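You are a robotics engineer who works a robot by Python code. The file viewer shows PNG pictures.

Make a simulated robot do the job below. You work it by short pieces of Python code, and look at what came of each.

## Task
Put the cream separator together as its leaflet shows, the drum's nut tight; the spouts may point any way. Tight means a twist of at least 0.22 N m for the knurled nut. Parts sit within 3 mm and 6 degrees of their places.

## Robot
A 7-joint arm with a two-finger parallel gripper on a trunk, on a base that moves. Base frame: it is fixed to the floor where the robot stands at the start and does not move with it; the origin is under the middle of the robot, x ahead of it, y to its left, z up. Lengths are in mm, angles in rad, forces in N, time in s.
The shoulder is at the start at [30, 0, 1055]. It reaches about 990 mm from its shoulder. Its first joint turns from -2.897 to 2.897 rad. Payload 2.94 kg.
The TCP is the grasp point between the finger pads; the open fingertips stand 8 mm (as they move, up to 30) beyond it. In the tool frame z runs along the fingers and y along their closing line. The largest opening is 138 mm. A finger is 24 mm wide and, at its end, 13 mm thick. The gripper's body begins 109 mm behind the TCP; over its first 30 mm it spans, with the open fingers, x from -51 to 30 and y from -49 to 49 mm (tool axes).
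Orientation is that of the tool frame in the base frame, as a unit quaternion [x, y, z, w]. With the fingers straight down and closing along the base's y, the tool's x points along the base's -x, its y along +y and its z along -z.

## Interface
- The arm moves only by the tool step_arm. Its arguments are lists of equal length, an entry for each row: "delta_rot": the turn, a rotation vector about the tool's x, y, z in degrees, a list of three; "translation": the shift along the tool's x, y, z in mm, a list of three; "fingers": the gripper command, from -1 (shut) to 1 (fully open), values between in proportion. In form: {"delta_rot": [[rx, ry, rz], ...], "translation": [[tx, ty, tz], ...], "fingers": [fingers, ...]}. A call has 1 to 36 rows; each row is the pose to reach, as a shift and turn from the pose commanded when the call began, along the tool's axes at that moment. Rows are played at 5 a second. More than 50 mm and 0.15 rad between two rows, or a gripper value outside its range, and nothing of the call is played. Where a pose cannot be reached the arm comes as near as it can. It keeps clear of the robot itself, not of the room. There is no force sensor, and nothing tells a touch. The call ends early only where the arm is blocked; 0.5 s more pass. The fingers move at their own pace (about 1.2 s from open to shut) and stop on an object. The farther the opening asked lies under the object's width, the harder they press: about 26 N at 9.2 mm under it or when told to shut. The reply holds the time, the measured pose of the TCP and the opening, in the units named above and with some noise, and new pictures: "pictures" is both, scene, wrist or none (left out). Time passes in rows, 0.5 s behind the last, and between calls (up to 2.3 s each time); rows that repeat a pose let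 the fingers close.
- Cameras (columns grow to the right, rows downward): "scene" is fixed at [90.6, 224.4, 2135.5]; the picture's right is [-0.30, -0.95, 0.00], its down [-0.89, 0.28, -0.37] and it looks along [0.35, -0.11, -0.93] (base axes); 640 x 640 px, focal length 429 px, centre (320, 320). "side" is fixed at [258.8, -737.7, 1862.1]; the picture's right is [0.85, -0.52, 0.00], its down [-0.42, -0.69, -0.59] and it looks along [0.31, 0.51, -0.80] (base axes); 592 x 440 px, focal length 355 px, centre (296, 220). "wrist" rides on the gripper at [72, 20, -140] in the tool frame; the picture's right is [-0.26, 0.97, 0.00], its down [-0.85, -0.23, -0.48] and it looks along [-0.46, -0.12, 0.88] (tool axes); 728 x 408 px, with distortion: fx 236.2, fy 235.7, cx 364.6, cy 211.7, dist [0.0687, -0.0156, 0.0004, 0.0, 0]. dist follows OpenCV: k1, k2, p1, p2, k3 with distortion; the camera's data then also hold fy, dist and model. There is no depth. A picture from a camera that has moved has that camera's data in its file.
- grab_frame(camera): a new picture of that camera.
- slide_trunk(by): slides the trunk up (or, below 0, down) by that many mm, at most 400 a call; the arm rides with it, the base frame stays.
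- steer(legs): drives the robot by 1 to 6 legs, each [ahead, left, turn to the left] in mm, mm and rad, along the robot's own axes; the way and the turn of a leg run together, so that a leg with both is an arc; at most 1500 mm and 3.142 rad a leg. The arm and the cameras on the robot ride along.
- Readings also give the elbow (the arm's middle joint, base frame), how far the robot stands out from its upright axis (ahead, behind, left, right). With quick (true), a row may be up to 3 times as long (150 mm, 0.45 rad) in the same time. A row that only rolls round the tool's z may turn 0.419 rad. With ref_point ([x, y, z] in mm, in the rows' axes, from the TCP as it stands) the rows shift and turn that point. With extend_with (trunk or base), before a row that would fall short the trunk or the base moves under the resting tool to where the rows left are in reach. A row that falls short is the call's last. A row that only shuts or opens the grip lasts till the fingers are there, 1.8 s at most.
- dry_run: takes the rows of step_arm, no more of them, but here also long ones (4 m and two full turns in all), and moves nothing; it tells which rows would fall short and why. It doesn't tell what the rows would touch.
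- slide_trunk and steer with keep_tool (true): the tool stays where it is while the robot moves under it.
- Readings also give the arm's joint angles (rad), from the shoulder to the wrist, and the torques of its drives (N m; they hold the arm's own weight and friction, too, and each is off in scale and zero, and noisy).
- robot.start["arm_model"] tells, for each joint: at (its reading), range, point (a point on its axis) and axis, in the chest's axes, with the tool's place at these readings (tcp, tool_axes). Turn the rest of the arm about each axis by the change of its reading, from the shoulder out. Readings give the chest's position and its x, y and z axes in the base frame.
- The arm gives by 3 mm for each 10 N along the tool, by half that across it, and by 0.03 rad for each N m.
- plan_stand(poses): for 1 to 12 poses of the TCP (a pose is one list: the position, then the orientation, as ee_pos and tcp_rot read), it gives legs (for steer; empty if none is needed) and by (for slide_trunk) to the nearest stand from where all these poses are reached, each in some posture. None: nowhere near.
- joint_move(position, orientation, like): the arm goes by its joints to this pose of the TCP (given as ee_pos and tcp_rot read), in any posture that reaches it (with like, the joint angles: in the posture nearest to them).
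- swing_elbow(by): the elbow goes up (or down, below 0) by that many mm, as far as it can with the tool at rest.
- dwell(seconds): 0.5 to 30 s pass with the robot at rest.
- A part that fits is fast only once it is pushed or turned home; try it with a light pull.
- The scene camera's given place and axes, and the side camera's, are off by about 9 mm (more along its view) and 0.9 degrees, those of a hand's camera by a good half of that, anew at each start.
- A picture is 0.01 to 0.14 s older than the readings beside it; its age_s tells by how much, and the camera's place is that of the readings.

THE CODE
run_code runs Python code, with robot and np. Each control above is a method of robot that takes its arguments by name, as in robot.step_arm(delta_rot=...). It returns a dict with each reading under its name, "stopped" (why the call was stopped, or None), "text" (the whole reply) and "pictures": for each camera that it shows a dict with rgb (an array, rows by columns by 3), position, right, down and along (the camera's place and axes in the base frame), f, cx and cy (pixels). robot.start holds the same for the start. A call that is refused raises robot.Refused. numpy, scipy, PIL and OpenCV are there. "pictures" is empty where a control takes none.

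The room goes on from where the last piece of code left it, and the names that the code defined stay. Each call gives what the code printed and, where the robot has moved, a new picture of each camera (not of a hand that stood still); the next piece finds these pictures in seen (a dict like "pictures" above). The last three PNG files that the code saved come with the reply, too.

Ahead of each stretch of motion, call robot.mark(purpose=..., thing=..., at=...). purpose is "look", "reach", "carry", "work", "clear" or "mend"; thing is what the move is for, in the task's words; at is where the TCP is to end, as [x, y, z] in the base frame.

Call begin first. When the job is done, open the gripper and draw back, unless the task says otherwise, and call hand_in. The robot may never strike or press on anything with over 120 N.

Request:
begin()

```text
The code runs in /workdir/runs/start0.
time_s: 0.0
ee_pos: [269.2, -344.0, 1100.2]
tcp_rot: [-0.001, 1.0, 0.0, 0.0]
grip_width: 137.8
joint angles: [0.817, 0.099, -0.161, 1.676, 0.016, 1.368, -0.981]
joint torques: [-0.01, -10.74, -0.45, -8.23, 0.01, 0.03, -0.01]
elbow: [74.2, -50.9, 1409.7]
trunk travel left (down, up): [-275.0, 179.0]
robot x, y, heading: [0.7, -0.3, -0.002]
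stands out: [320.0, 283.0, 283.0, 438.0]
chest position: [-0.4, 0.1, 1055.5]
chest axes: [[1.0, 0.0, 0.0], [0.0, 1.0, 0.0], [0.0, 0.0, 1.0]]
at 0 s; pictures: scene, wrist, side
```

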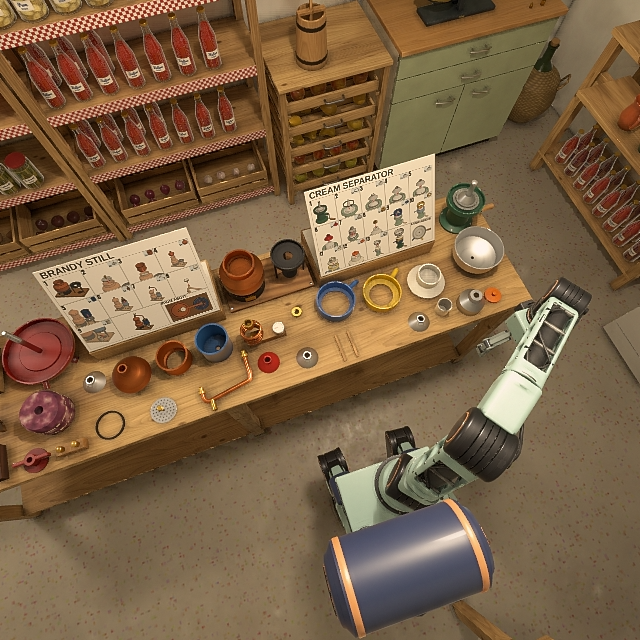

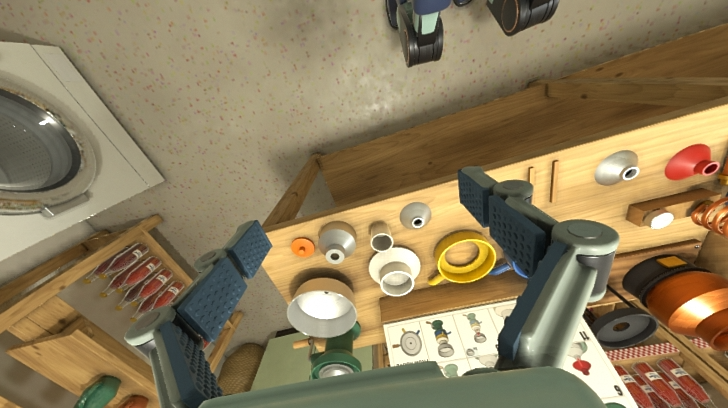

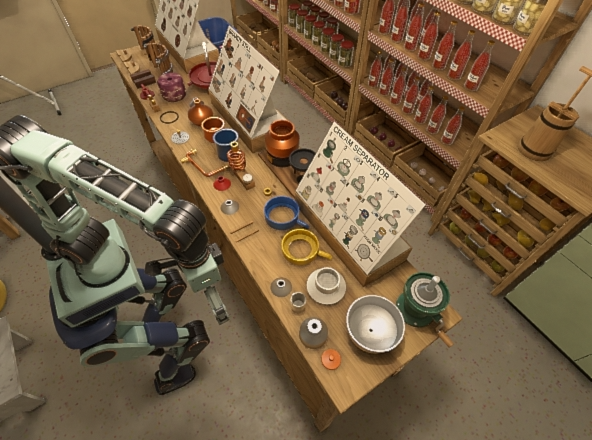

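```python
from PIL import Image
import cv2, json
print(robot.start.keys())
for k,v in robot.start.items():
    if k!='pictures': print(k, v)
for c,p in robot.start['pictures'].items():
    print(c, {k:(v if k!='rgb' else v.shape) for k,v in p.items()})
def crop(p, box, s, name):
    im=Image.fromarray(p['rgb'] if isinstance(p,dict) else p).crop(box)
    im=im.resize((int(im.width*s),int(im.height*s)),Image.LANCZOS); im.save(name)
P=robot.start['pictures']
crop(P['scene'],(295,145,450,295),7,'a.png')
crop(P['side'],(285,110,430,290),6,'b.png')
crop(P['scene'],(240,170,530,400),4,'c.png')
```

```text
dict_keys(['stopped', 'text', 'time_s', 'ee_pos', 'tcp_rot', 'grip_width', 'joint angles', 'joint torques', 'elbow', 'trunk travel left (down, up)', 'robot x, y, heading', 'stands out', 'chest position', 'chest axes', 'pictures', 'arm_model'])
stopped None
text time_s: 0.0
ee_pos: [269.2, -344.0, 1100.2]
tcp_rot: [-0.001, 1.0, 0.0, 0.0]
grip_width: 137.8
joint angles: [0.817, 0.099, -0.161, 1.676, 0.016, 1.368, -0.981]
joint torques: [-0.01, -10.74, -0.45, -8.23, 0.01, 0.03, -0.01]
elbow: [74.2, -50.9, 1409.7]
trunk travel left (down, up): [-275.0, 179.0]
robot x, y, heading: [0.7, -0.3, -0.002]
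stands out: [320.0, 283.0, 283.0, 438.0]
chest position: [-0.4, 0.1, 1055.5]
chest axes: [[1.0, 0.0, 0.0], [0.0, 1.0, 0.0], [0.0, 0.0, 1.0]]
time_s 0.0
ee_pos [269.2, -344.0, 1100.2]
tcp_rot [-0.001, 1.0, 0.0, 0.0]
grip_width 137.8
joint angles [0.817, 0.099, -0.161, 1.676, 0.016, 1.368, -0.981]
joint torques [-0.01, -10.74, -0.45, -8.23, 0.01, 0.03, -0.01]
elbow [74.2, -50.9, 1409.7]
trunk travel left (down, up) [-275.0, 179.0]
robot x, y, heading [0.7, -0.3, -0.002]
stands out [320.0, 283.0, 283.0, 438.0]
chest position [-0.4, 0.1, 1055.5]
chest axes [[1.0, 0.0, 0.0], [0.0, 1.0, 0.0], [0.0, 0.0, 1.0]]
arm_model {'at': [0.81681, 0.09966, -0.16144, 1.67499, 0.01641, 1.36816, -0.98088], 'range': [[-2.86234, 2.86234], [-1.46608, 2.05949], [-2.56563, 2.56563], [0.03491, 2.56563], [-2.86234, 2.86234], [-2.00713, 2.00713], [-3.00197, 3.00197]], 'point': [[30.0, 0.0, -140.0], [30.0, 0.0, 0.0], [37.4, -7.8, 107.5], [73.5, -54.4, 354.9], [138.8, -150.9, 365.8], [268.6, -344.6, 317.9], [268.6, -344.6, 247.9]], 'axis': [[0.0, 0.0, -1.0], [0.729, 0.6845, 0.0], [0.0681, -0.0725, 0.995], [0.829, 0.5591, -0.016], [0.545, -0.8139, -0.2012], [0.8309, 0.5564, 0.0001], [0.0001, 0.0001, -1.0]], 'slides': [False, False, False, False, False, False, False], 'tcp': [268.6, -344.6, 45.9], 'tool_axes': [[-1.0, 0.0, -0.0001], [0.0, 1.0, 0.0001], [0.0001, 0.0001, -1.0]]}
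scene {'position': array([  90.6,  224.4, 2135.5]), 'right': array([-0.302 , -0.9533,  0.    ]), 'down': array([-0.8852,  0.2804, -0.3713]), 'along': array([ 0.354 , -0.1121, -0.9285]), 'f': 429.2, 'cx': 320.0, 'cy': 320.0, 'age_s': 0.092, 'rgb': (640, 640, 3)}
wrist {'position': array([ 198.6, -323.9, 1242.6]), 'right': array([2.620e-01, 9.651e-01, 8.000e-04]), 'down': array([ 0.8481, -0.2307,  0.4769]), 'along': array([ 0.4604, -0.1243, -0.879 ]), 'f': 236.2, 'cx': 364.6, 'cy': 211.7, 'fy': 235.7, 'dist': array([ 0.0687, -0.0156,  0.0004,  0.    ,  0.    ]), 'model': 'radial', 'age_s': 0.084, 'rgb': (408, 728, 3)}
side {'position': array([ 258.8, -737.7, 1862.1]), 'right': array([ 0.8546, -0.5193,  0.    ]), 'down': array([-0.4178, -0.6877, -0.5937]), 'along': array([ 0.3083,  0.5074, -0.8047]), 'f': 355.3, 'cx': 296.0, 'cy': 220.0, 'age_s': 0.087, 'rgb': (440, 592, 3)}
at 0 s; pictures: a.png, b.png, c.png
```

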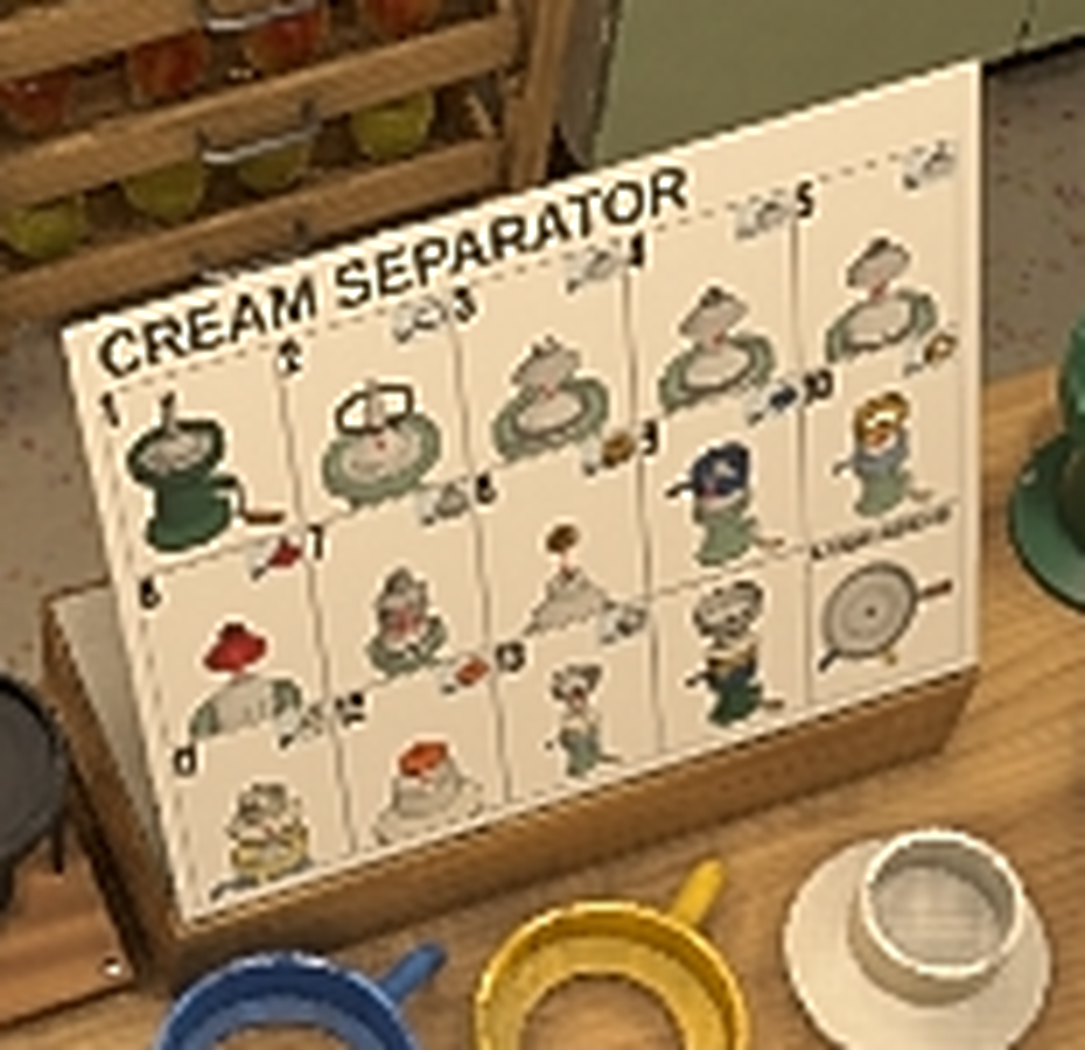

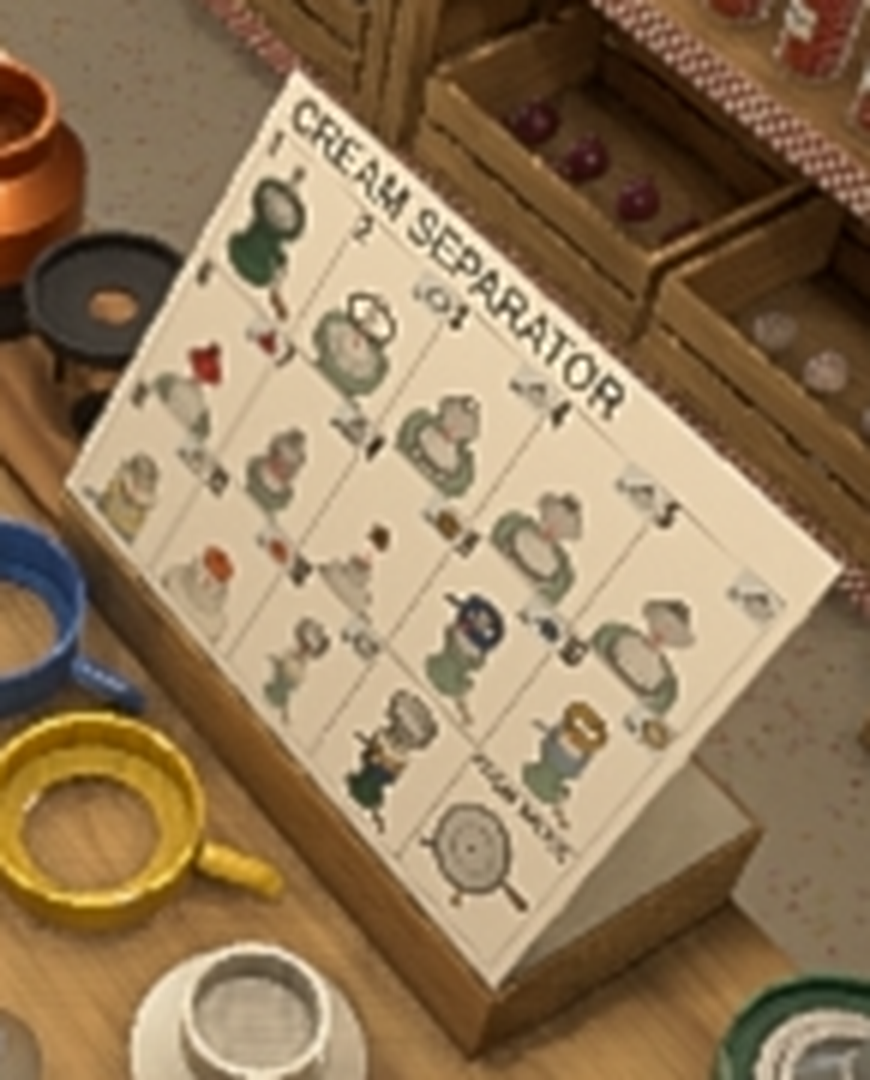

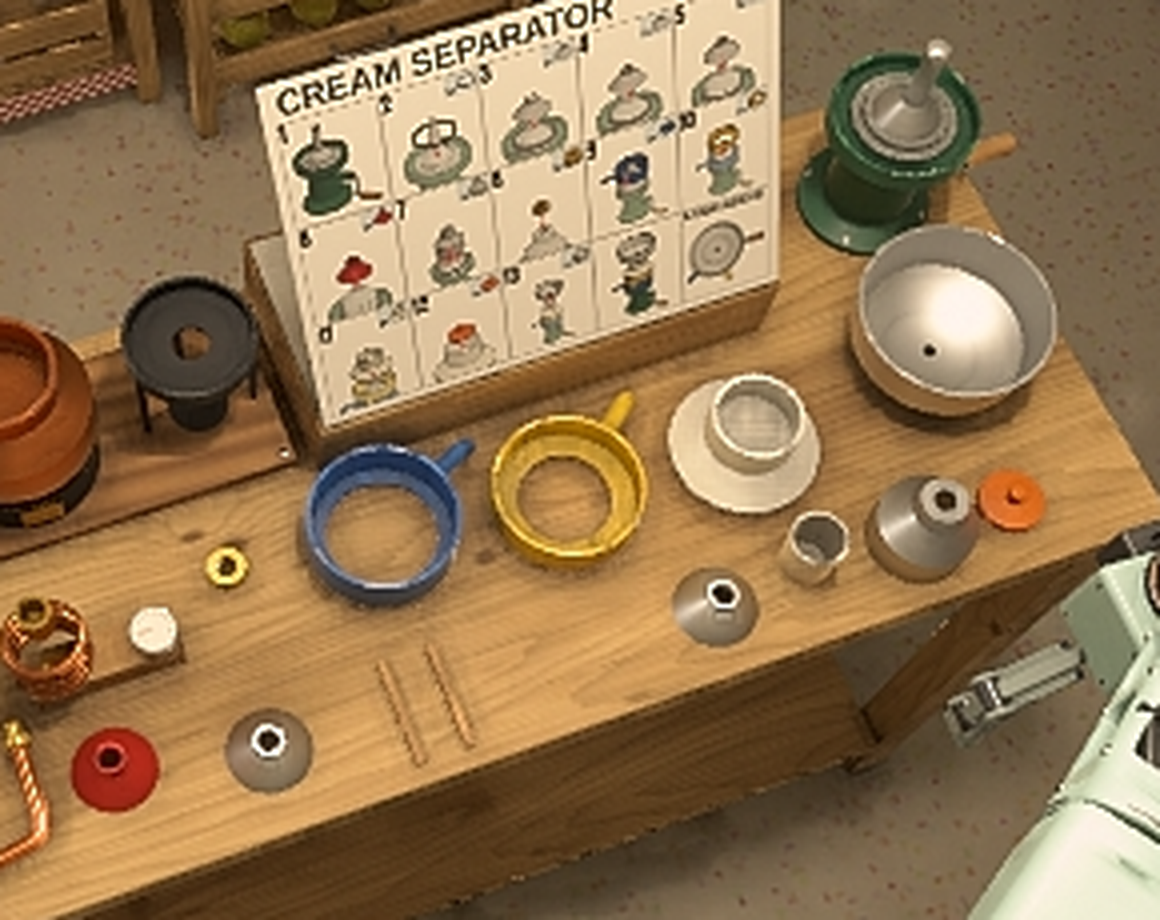

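```python
def avg(cam,n=12):
    fr=[robot.grab_frame(camera=cam) for i in range(n)]
    ps=[f['pictures'][cam] for f in fr]
    p=dict(ps[-1]); p['rgb']=np.mean([q['rgb'].astype(float) for q in ps],0).round().astype(np.uint8)
    p['stack']=[q['rgb'] for q in ps]
    return p
S0=avg('scene',16); D0=avg('side',16); W0=avg('wrist',8)
print(np.std(np.array(S0['stack']).astype(float),0).mean())
crop(S0,(295,145,450,295),7,'a.png')
crop(S0,(0,220,300,500),4,'b.png')
crop(W0,(250,130,728,408),3,'c.png')
```

```text
0.7254935657093449
at 0 s; pictures: a.png, b.png, c.png
```

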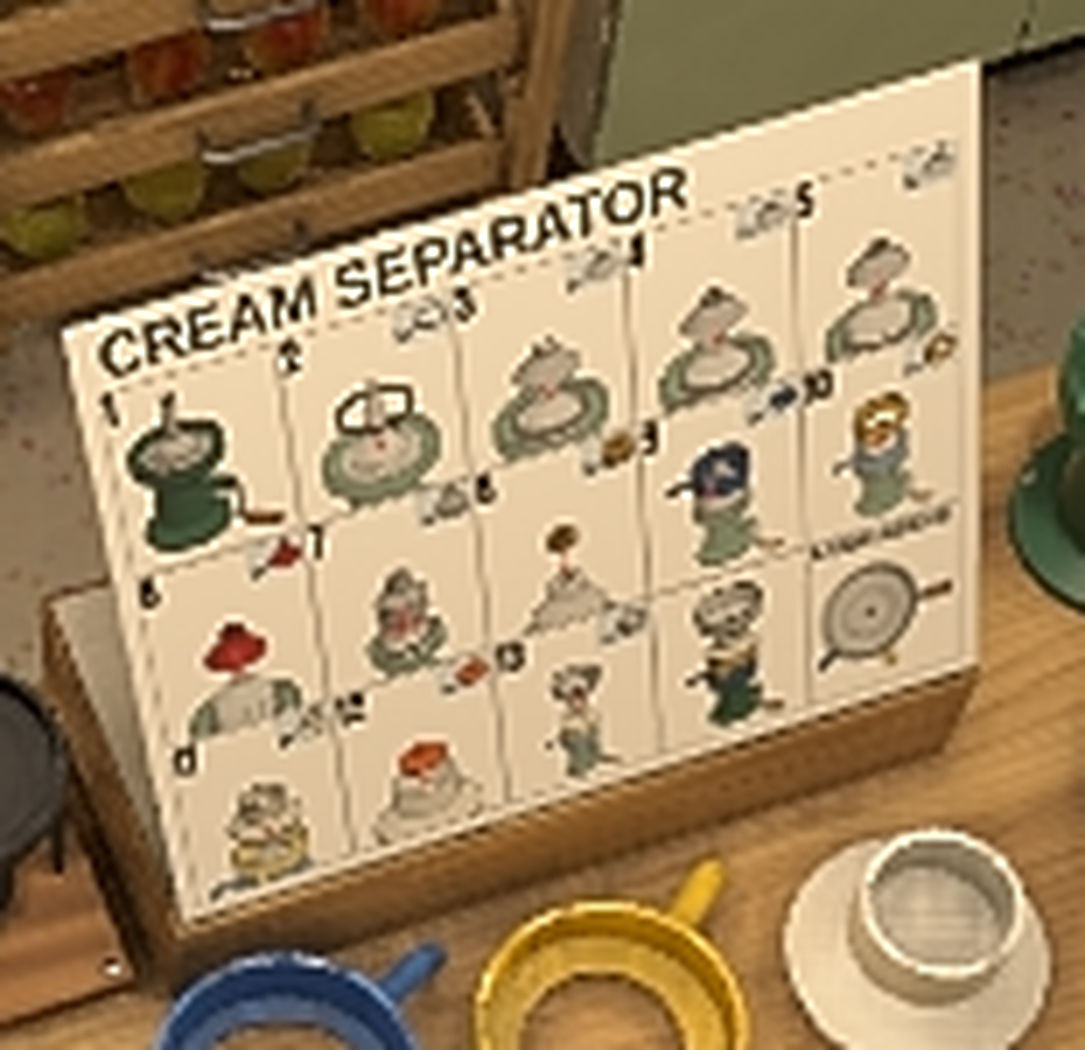

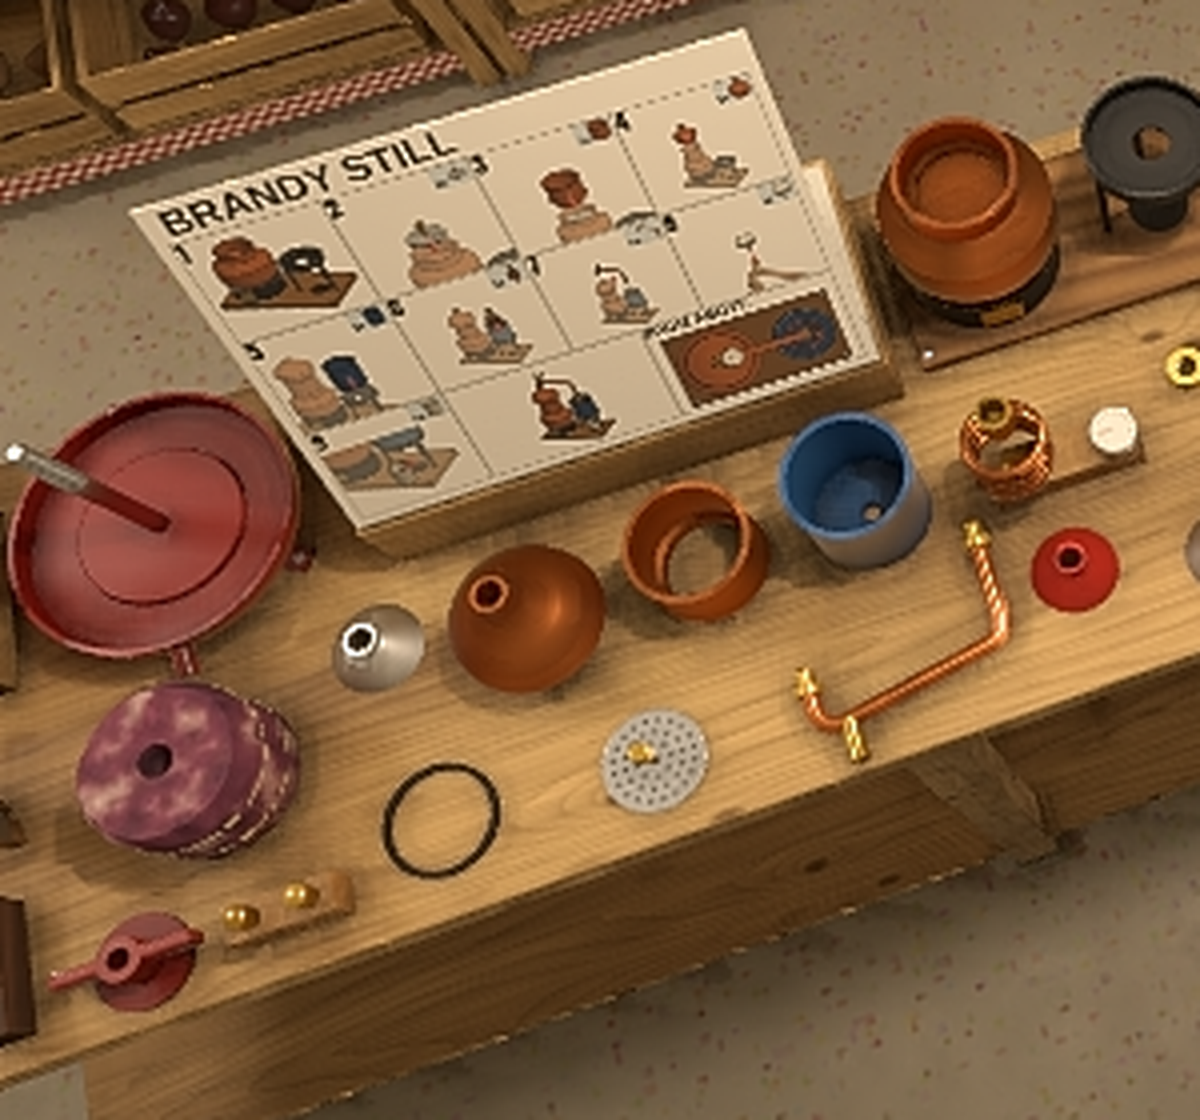

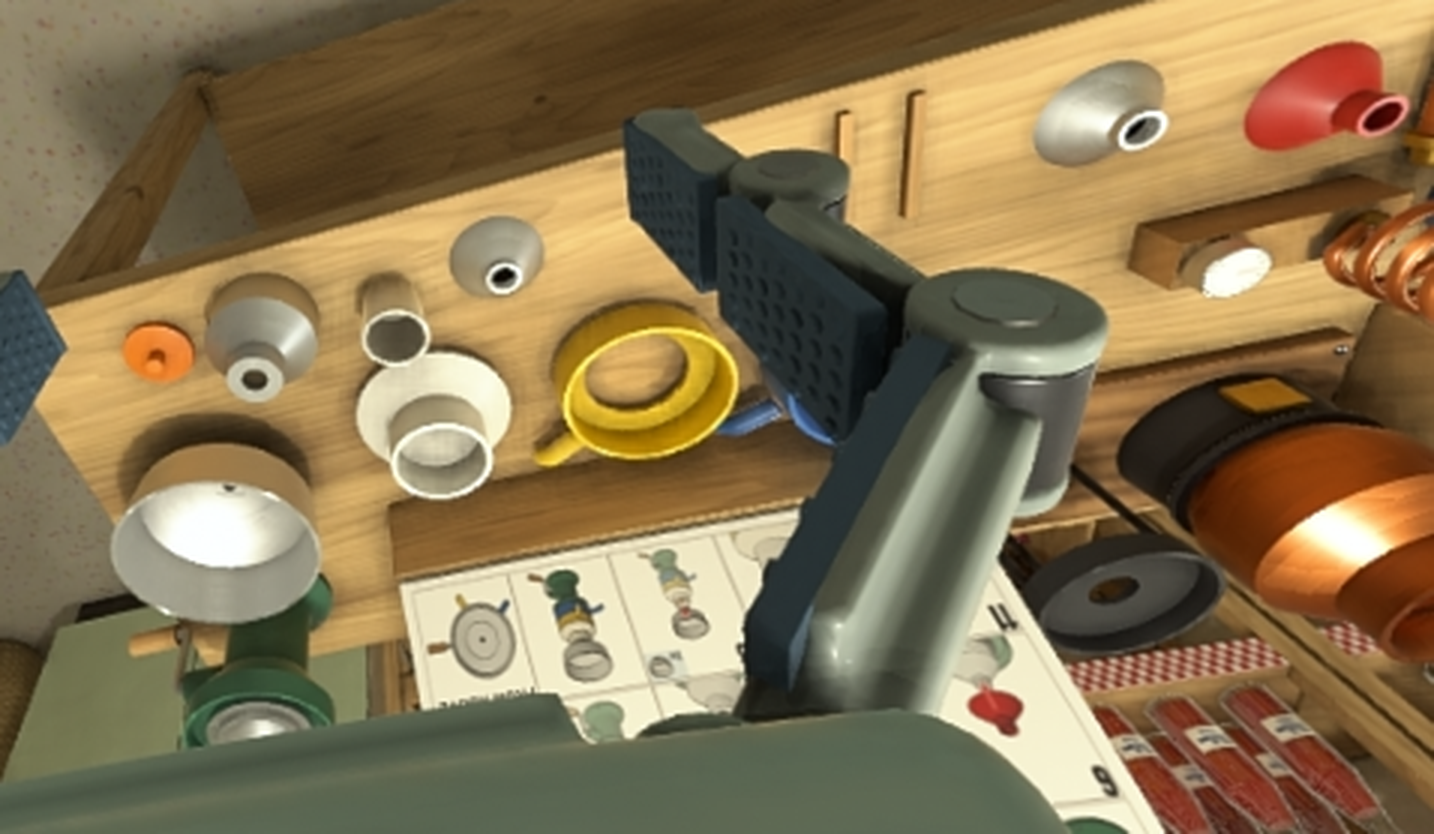

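```python
from scipy.spatial.transform import Rotation as R
from scipy.optimize import least_squares
np.set_printoptions(precision=1,suppress=True,linewidth=160)
def ray(p,uv):
    u,v=uv
    if 'dist' in p:
        K=np.array([[p['f'],0,p['cx']],[0,p['fy'],p['cy']],[0,0,1]])
        x,y=cv2.undistortPointsIter(np.array([[[u,v]]],float),K,np.array(p['dist'],float),None,None,(3,50,1e-9))[0,0]
    else:
        x=(u-p['cx'])/p['f']; y=(v-p['cy'])/p['f']
    d=x*np.array(p['right'])+y*np.array(p['down'])+np.array(p['along'])
    return np.array(p['position'],float), d/np.linalg.norm(d)
def proj(p,X):
    X=np.atleast_2d(X)-p['position']
    z=X@p['along']; x=X@p['right']/z; y=X@p['down']/z
    if 'dist' in p:
        k1,k2,p1,p2,k3=p['dist']; r2=x*x+y*y; g=1+k1*r2+k2*r2*r2+k3*r2**3
        x,y=x*g+2*p1*x*y+p2*(r2+2*x*x), y*g+p1*(r2+2*y*y)+2*p2*x*y
        return np.c_[p['f']*x+p['cx'],p['fy']*y+p['cy']]
    return np.c_[p['f']*x+p['cx'],p['f']*y+p['cy']]
def onz(p,uv,z):
    o,d=ray(p,uv); return o+d*(z-o[2])/d[2]
def tri(*obs):
    A=np.zeros((3,3)); b=np.zeros(3); rs=[ray(p,uv) for p,uv in obs]
    for o,d in rs:
        M=np.eye(3)-np.outer(d,d); A+=M; b+=M@o
    X=np.linalg.solve(A,b)
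    return X, np.array([np.linalg.norm(np.cross(X-o,d)) for o,d in rs])
from PIL import ImageDraw
def gcrop(p,box,s,name,step=10,pts=None):
    im=Image.fromarray(p['rgb']).crop(box); im=im.resize((int(im.width*s),int(im.height*s)),Image.BICUBIC)
    d=ImageDraw.Draw(im)
    if step:
      for u in range((box[0]//step+1)*step,box[2],step):
        x=(u-box[0]+.5)*s; d.line([(x,0),(x,8)],fill='cyan'); d.text((x+2,8),str(u),fill='cyan')
      for v in range((box[1]//step+1)*step,box[3],step):
        y=(v-box[1]+.5)*s; d.line([(0,y),(8,y)],fill='cyan'); d.text((10,y-5),str(v),fill='cyan')
    if pts is not None:
        for u,v in pts:
            x=(u-box[0]+.5)*s; y=(v-box[1]+.5)*s; d.ellipse([x-1,y-1,x+1,y+1],fill='magenta')
    im.save(name)
gcrop(S0,(390,170,520,340),7,'a.png')
gcrop(D0,(260,250,470,390),6,'b.png')
gcrop(D0,(130,80,330,260),6,'c.png')
```

```text
at 0 s; pictures: a.png, b.png, c.png
```

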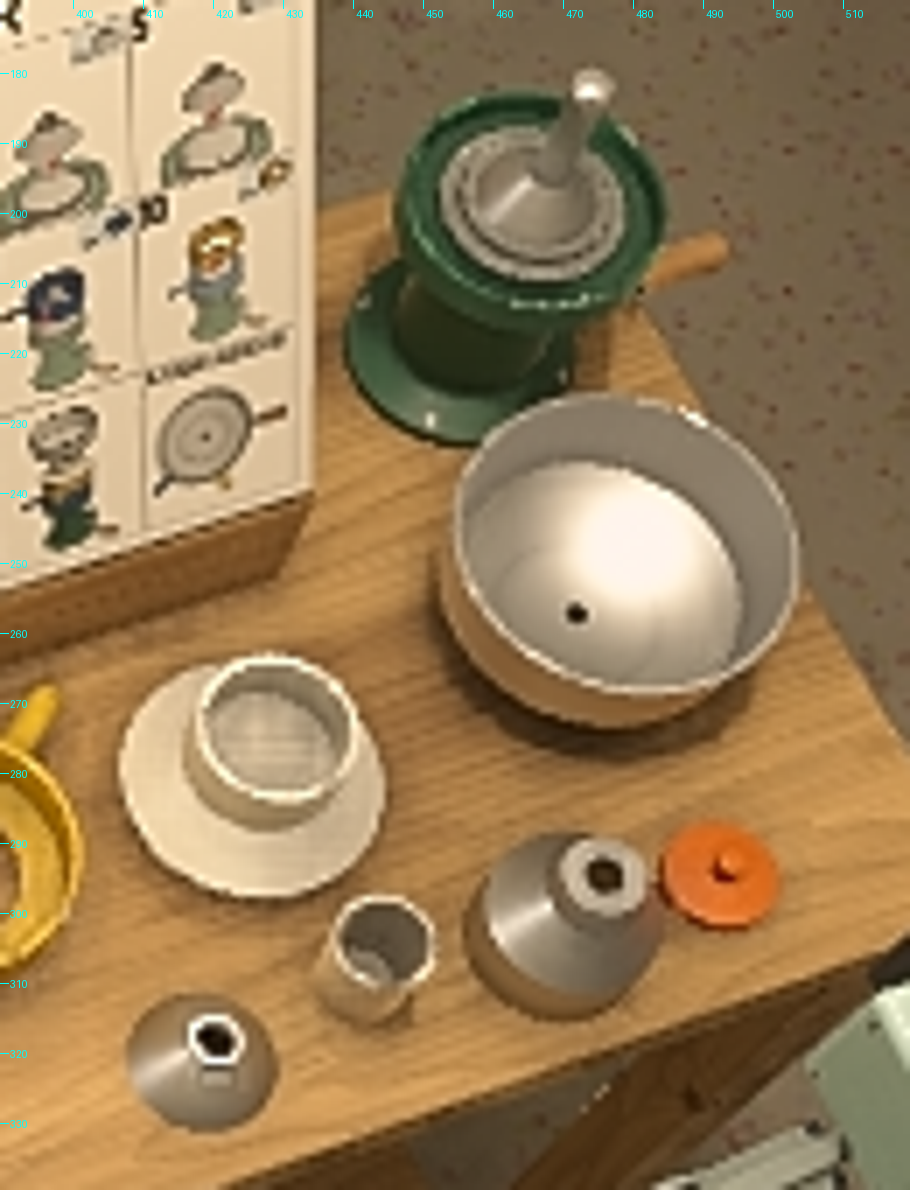

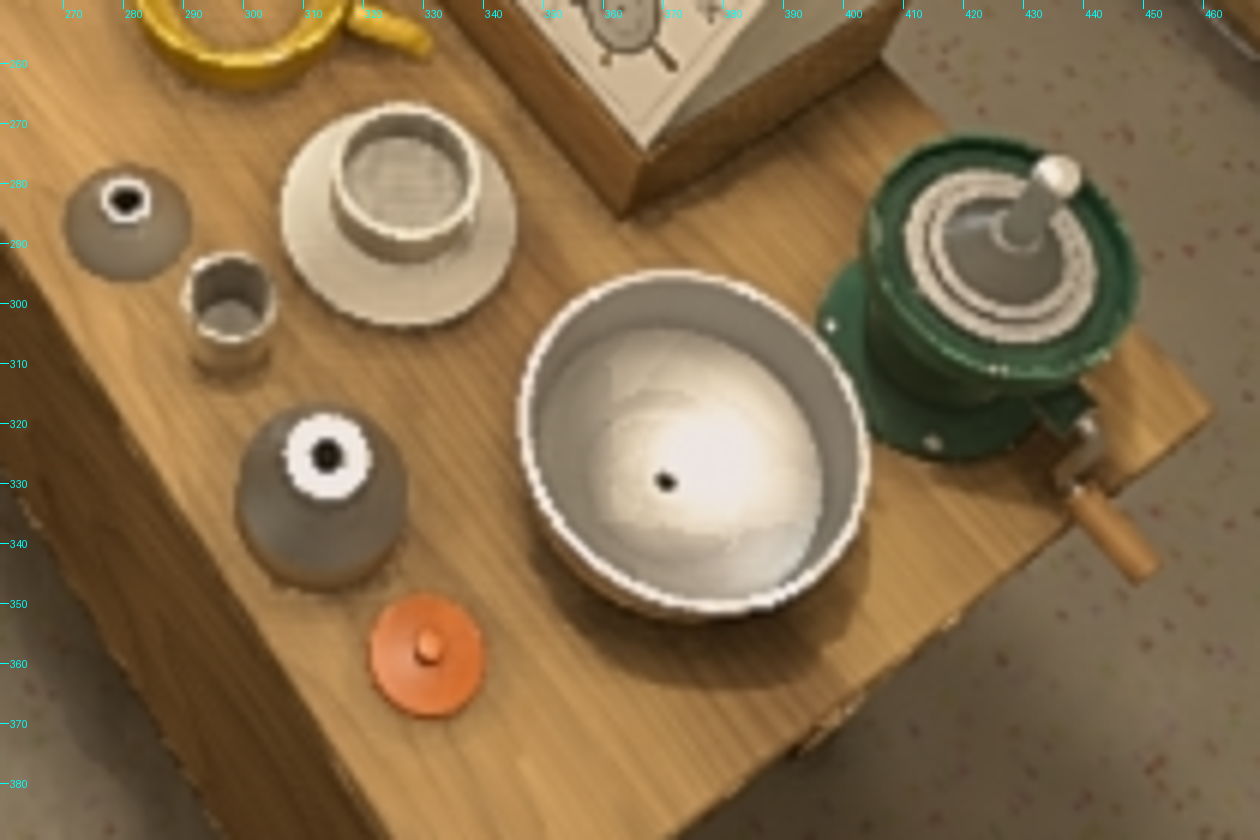

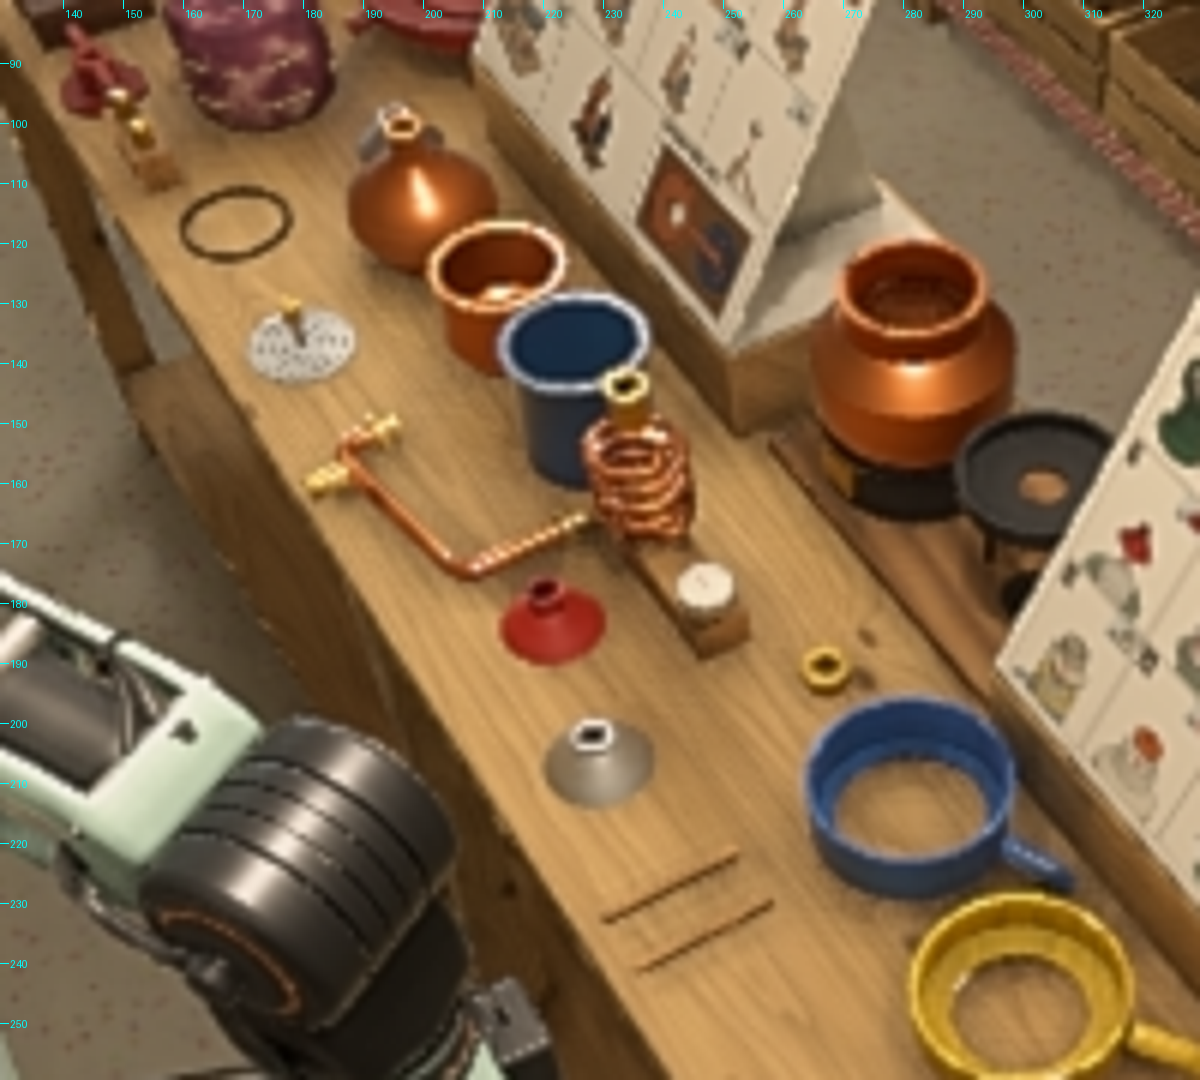

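```python
obs0={
'spindle':{'S':(473.9,182.1),'D':(435.5,279.0)},
'bowlhole':{'S':(471.8,256.9),'D':(370.5,329.8)},
'hood':{'S':(475.8,294.5),'D':(314.0,325.5),'W':(334.2,255.8)},
'float':{'S':(493.6,292.4),'D':(331.0,357.0),'W':(301.2,251.2)},
'discA':{'S':(420.1,318.1),'D':(280.5,282.8),'W':(417.2,221.2)},
'chamber':{'S':(428.9,273.4),'D':(327.2,278.0),'W':(396.5,282.8)},
'cup':{'S':(444.4,304.1),'D':(297.7,298.8),'W':(381.5,241.8)},
'discB':{'S':(306.5,354.5),'D':(228.3,202.0),'W':(630.2,172.8)},
'red':{'S':(267.0,358.8),'D':(220.2,177.7),'W':(710.2,167.8)},
'nut':{'S':(296.3,310.8),'D':(267.0,190.3)},
'ring':{'S':(109.8,424.5),'D':(168.8,116.8)},
'discC':{'S':(89.3,379.3),'D':(195,98.7)},
'gauge':{'S':(277.8,327),'D':(247,177),'W':(661.2,219.5)},
'yellow':{'S':(382.0,291.3),'D':(299.8,244.2),'W':(466.5,260.5)},
'blue':{'S':(335.3,298.3),'D':(281.2,209.0)},
}
cams0={'S':S0,'D':D0,'W':W0}
def adj(p,x):
    q=dict(p); q['position']=np.array(p['position'])+x[:3]
    r=R.from_rotvec(x[3:6])
    for k in ('right','down','along'): q[k]=r.apply(np.array(p[k],float))
    return q
names=list(obs0)
X0=np.array([tri(*[(cams0[c],uv) for c,uv in obs0[n].items()])[0] for n in names])
def res(x):
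    cs={c:adj(cams0[c],x[6*i:6*i+6]) for i,c in enumerate('SDW')}
    X=x[18:].reshape(-1,3); r=[]
    for n,Xi in zip(names,X):
        for c,uv in obs0[n].items(): r+=list((proj(cs[c],Xi)[0]-uv)/0.4)
    for i,s in enumerate((1,1,.55)):
        r+=list(x[6*i:6*i+3]/(6*s))+list(x[6*i+3:6*i+6]/(0.009*s))
    return np.array(r)
sol=least_squares(res,np.r_[np.zeros(18),X0.ravel()],x_scale=np.r_[np.tile([1,1,1,.001,.001,.001],3),np.ones(X0.size)])
print(sol.cost)
for i in range(3): print(sol.x[6*i:6*i+3],np.degrees(sol.x[6*i+3:6*i+6]).round(2).tolist())
for n,a,b in zip(names,X0,sol.x[18:].reshape(-1,3)): print(n,a,b)
Sc=adj(S0,sol.x[:6]); Dc=adj(D0,sol.x[6:12]); Wc=adj(W0,sol.x[12:18])
```

```text
8.914858656657486
[ 0.1 -4.3 -4.3] [-0.29, 0.5, -0.5]
[-1.4 -5.6  6.1] [-0.76, -0.17, 0.26]
[ 0.4  3.  -0.6] [0.22, -0.04, 0.09]
spindle [ 835.7 -550.6  976.7] [ 826.4 -565.9  977.4]
bowlhole [ 661.9 -533.   783.7] [ 655.4 -550.9  777.3]
hood [ 499.5 -457.1  847.3] [ 496.7 -466.6  840.1]
float [ 502.6 -545.1  798.7] [ 501.4 -557.   787.1]
discA [ 496.5 -267.   790.8] [ 490.4 -275.8  789.9]
chamber [ 627.2 -345.9  828.9] [ 620.8 -354.4  828.4]
cup [ 508.6 -354.2  821.2] [ 503.9 -362.6  817.8]
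discB [495.4 141.4 784.6] [486.3 126.4 791.3]
red [518.8 269.4 791.9] [509.1 252.4 798.6]
nut [654.3 128.3 788.1] [648.3 112.4 778.4]
ring [470.1 785.5 783.8] [466.1 775.  764. ]
discC [623.1 818.4 809.6] [619.  805.  792.8]
gauge [611.3 206.2 802.1] [600.1 189.6 808.3]
yellow [ 628.3 -175.   798.3] [ 618.7 -184.6  802.8]
blue [643.9  -7.1 821.4] [637.6 -23.  813. ]
at 0 s; pictures: none, as the robot has not moved
```

```python
gcrop(S0,(300,280,620,640),3,'a.png',20)
gcrop(D0,(0,110,360,440),3,'b.png',20)
gcrop(D0,(100,0,260,130),7,'c.png',10)
for uv in [(533,300),(420,337),(250,390),(0,486),(476,193),(200,283)]:
    print(uv,onz(Sc,uv,760))
for uv in [(339,414),(461,317),(232,250),(146,112),(111,53)]:
    print(uv,onz(Dc,uv,760))
q=[0,1,0,0]
for poses in ([[826,-566,990]+q],[[826,-566,990]+q,[826,-566,1150]+q],[[466,775,780]+q],[[619,805,800]+q]):
    r=robot.plan_stand(poses=poses); print(r['text'])
```

```text
(533, 300) [ 440.3 -691.2  760. ]
(420, 337) [ 435.7 -259.4  760. ]
(250, 390) [437.7 333.3 760. ]
(0, 486) [ 387.9 1110.3  760. ]
(476, 193) [ 916.8 -699.4  760. ]
(200, 283) [863.2 404.5 760. ]
(339, 414) [ 440.7 -689.5  760. ]
(461, 317) [ 938.5 -665.   760. ]
(232, 250) [410.7 -59.1 760. ]
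(146, 112) [383.  871.9 760. ]
(111, 53) [ 372.9 1501.8  760. ]
legs: [[450.0, -975.0, 0.0]]
by: 0.0
legs: [[525.0, -975.0, 0.0]]
by: 100.0
legs: [[75.0, 375.0, 0.0]]
by: 0.0
legs: [[75.0, 600.0, 0.0]]
by: 0.0
at 0 s; pictures: scene, wrist, side, a.png, b.png, c.png
```

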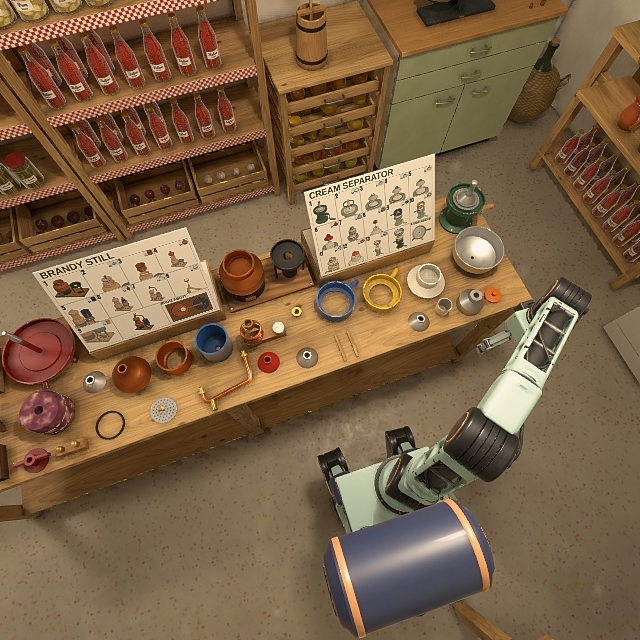

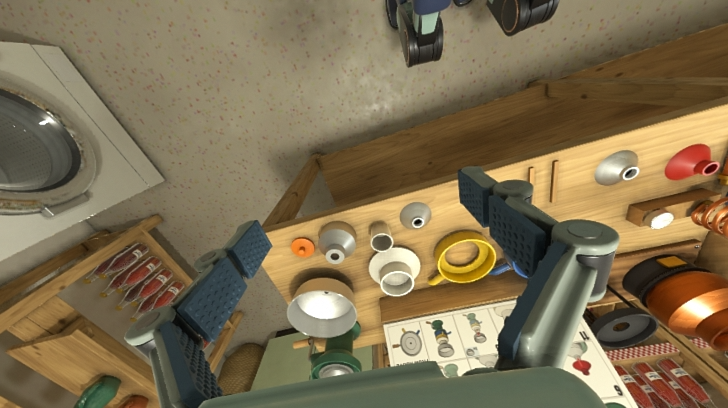

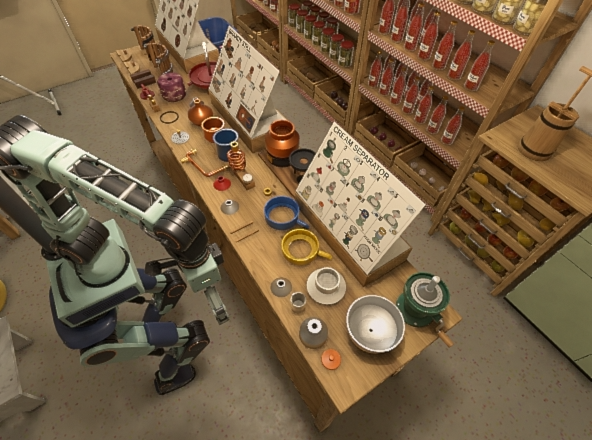

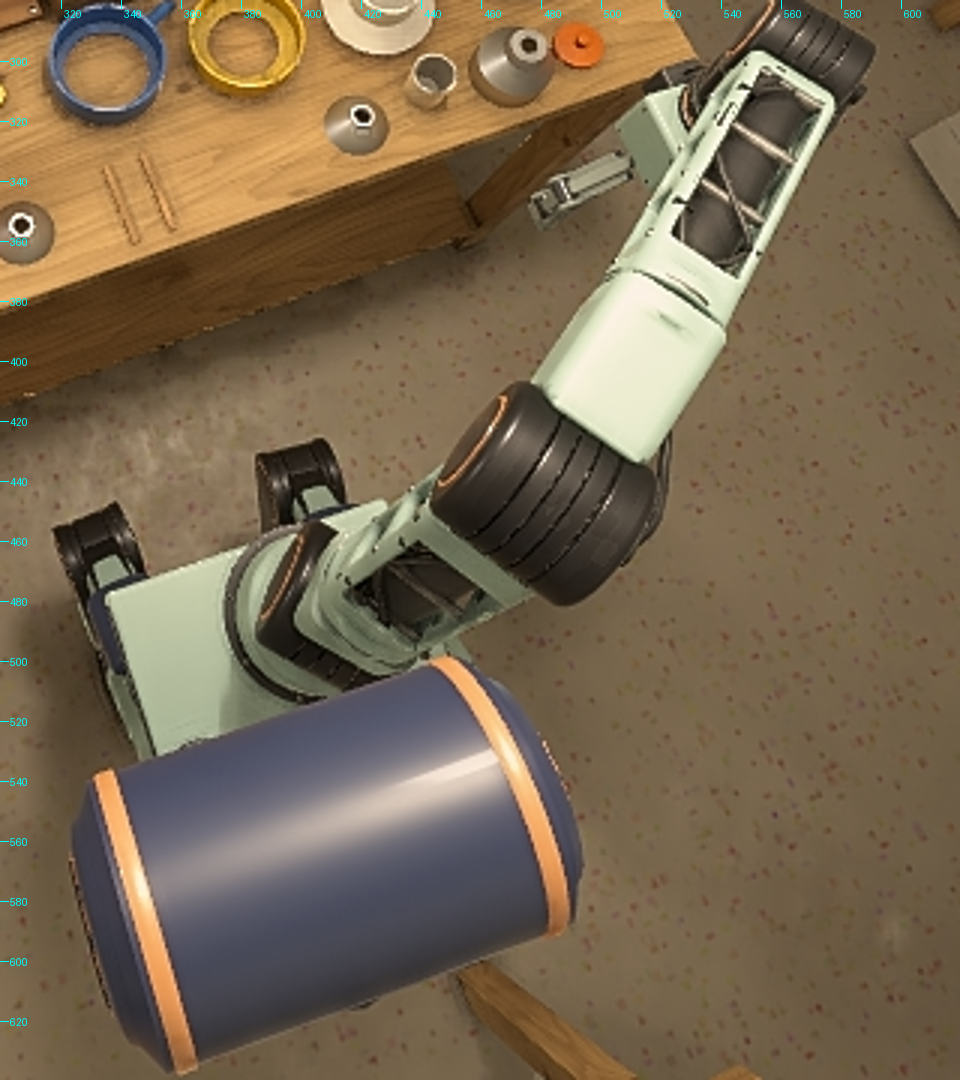

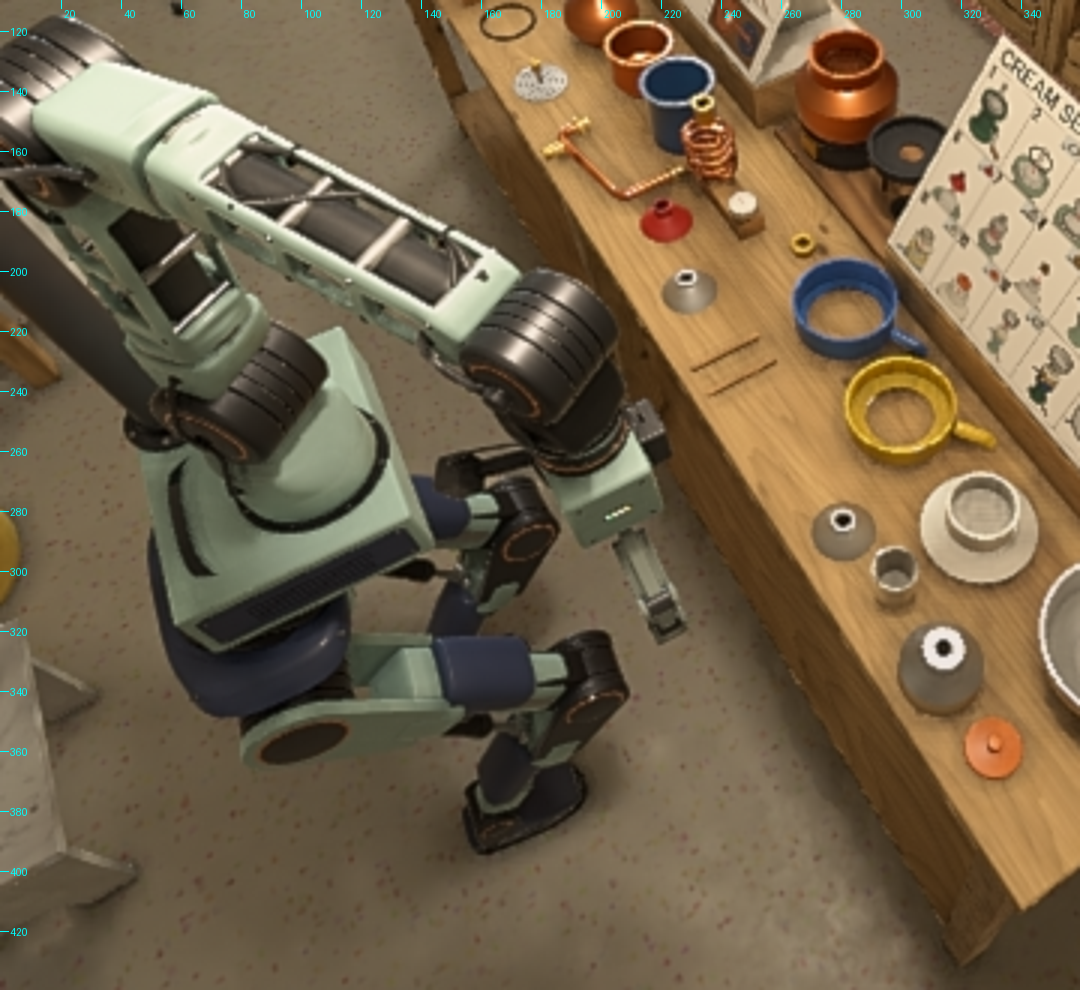

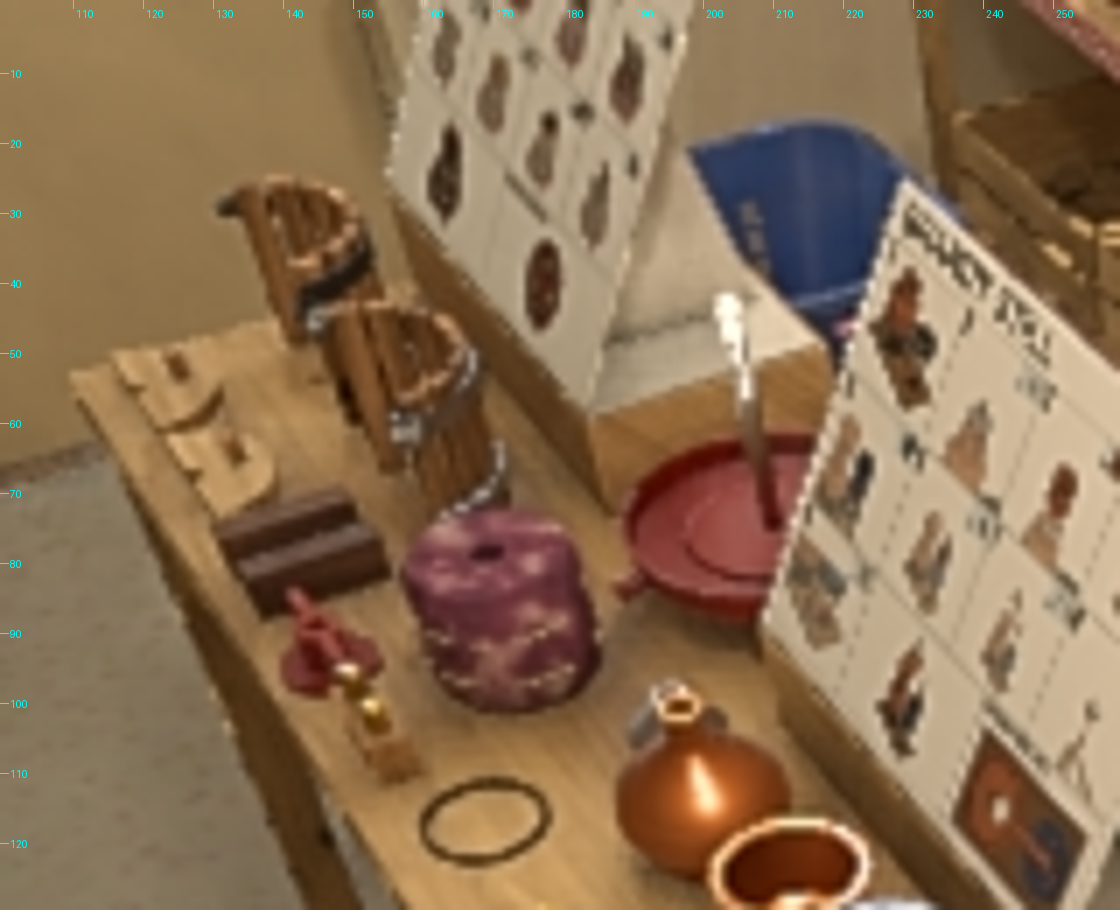

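```python
np.set_printoptions(precision=2,suppress=True,linewidth=160)
for i in range(4):
    f=robot.grab_frame(camera='wrist'); print(f['text'][:400].replace('\n',' | '), f['pictures']['wrist']['position'], f['pictures']['wrist']['along'].tolist())
print(f.keys())
for uv,z in [((604,325),0),((455,605),0),((500,640),0)]: print(uv,onz(Sc,uv,z))
for uv,z in [((45,400),0),((32,341),0),((20,240),0)]: print(uv,onz(Dc,uv,z))
print(onz(Wc,(163,180),0), onz(Wc,(60,47),0))
print('knees',tri((Sc,(400,432)),(Dc,(200,328))), tri((Sc,(330,455)),(Dc,(174,275))))
AM=robot.start['arm_model']
def fk(q):
    T=np.eye(4); pts=[]
    for i in range(7):
        a=np.array(AM['axis'][i]); a=a/np.linalg.norm(a); p=np.array(AM['point'][i])
        pts.append(T[:3,:3]@p+T[:3,3])
        Ri=R.from_rotvec(a*(q[i]-AM['at'][i])).as_matrix(); Ti=np.eye(4); Ti[:3,:3]=Ri; Ti[:3,3]=p-Ri@p
        T=T@Ti
    return T[:3,:3]@np.array(AM['tcp'])+T[:3,3], T[:3,:3]@np.array(AM['tool_axes']).T, pts
for q4 in (0.035,0.2,0.4,0.6,0.8,1.0):
    q=list(AM['at']); q[3]=q4; print(q4,np.linalg.norm(fk(q)[2][5]-fk(q)[2][1]))
print(fk([0,0,0,0,0,0,0]))
```

```text
taken [ 198.6 -323.9 1242.6] [0.4604, -0.1243, -0.879]
taken [ 198.6 -323.9 1242.6] [0.4604, -0.1243, -0.879]
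taken [ 198.6 -323.9 1242.6] [0.4604, -0.1243, -0.879]
taken [ 198.6 -323.9 1242.6] [0.4604, -0.1243, -0.879]
dict_keys(['stopped', 'text', 'taken', 'pictures'])
(604, 325) [  386.6 -1487.8     0. ]
(455, 605) [-530.08 -196.17    0.  ]
(500, 640) [-701.19 -321.67    0.  ]
(45, 400) [-591.51  109.94    0.  ]
(32, 341) [-604.07  438.66    0.  ]
(20, 240) [-578.17 1143.11    0.  ]
[  379.76 -1481.25     0.  ] [ -221.24 -1494.43     0.  ]
knees (array([ 185.  , -141.14,  463.48]), array([3.54, 3.54])) (array([182.41, 136.97, 464.84]), array([2.24, 2.24]))
0.035 711.1142715670205
0.2 713.3024354791689
0.4 709.451953176723
0.6 698.5142983683329
0.8 680.5988255301316
1.0 655.8846631379057
(array([ 30.19,   0.05, 982.03]), array([[ 1., -0.,  0.],
       [ 0.,  1.,  0.],
       [-0., -0.,  1.]]), [array([  30.,    0., -140.]), array([30.,  0.,  0.]), array([ 30.  ,   0.06, 108.04]), array([ 64.24,  -0.02, 360.05]), array([ 30.12,  -0.02, 471.99]), array([ 30.13,   0.06, 710.03]), array([ 30.14,   0.05, 780.03])])
at 0 s; pictures: none, as the robot has not moved
```

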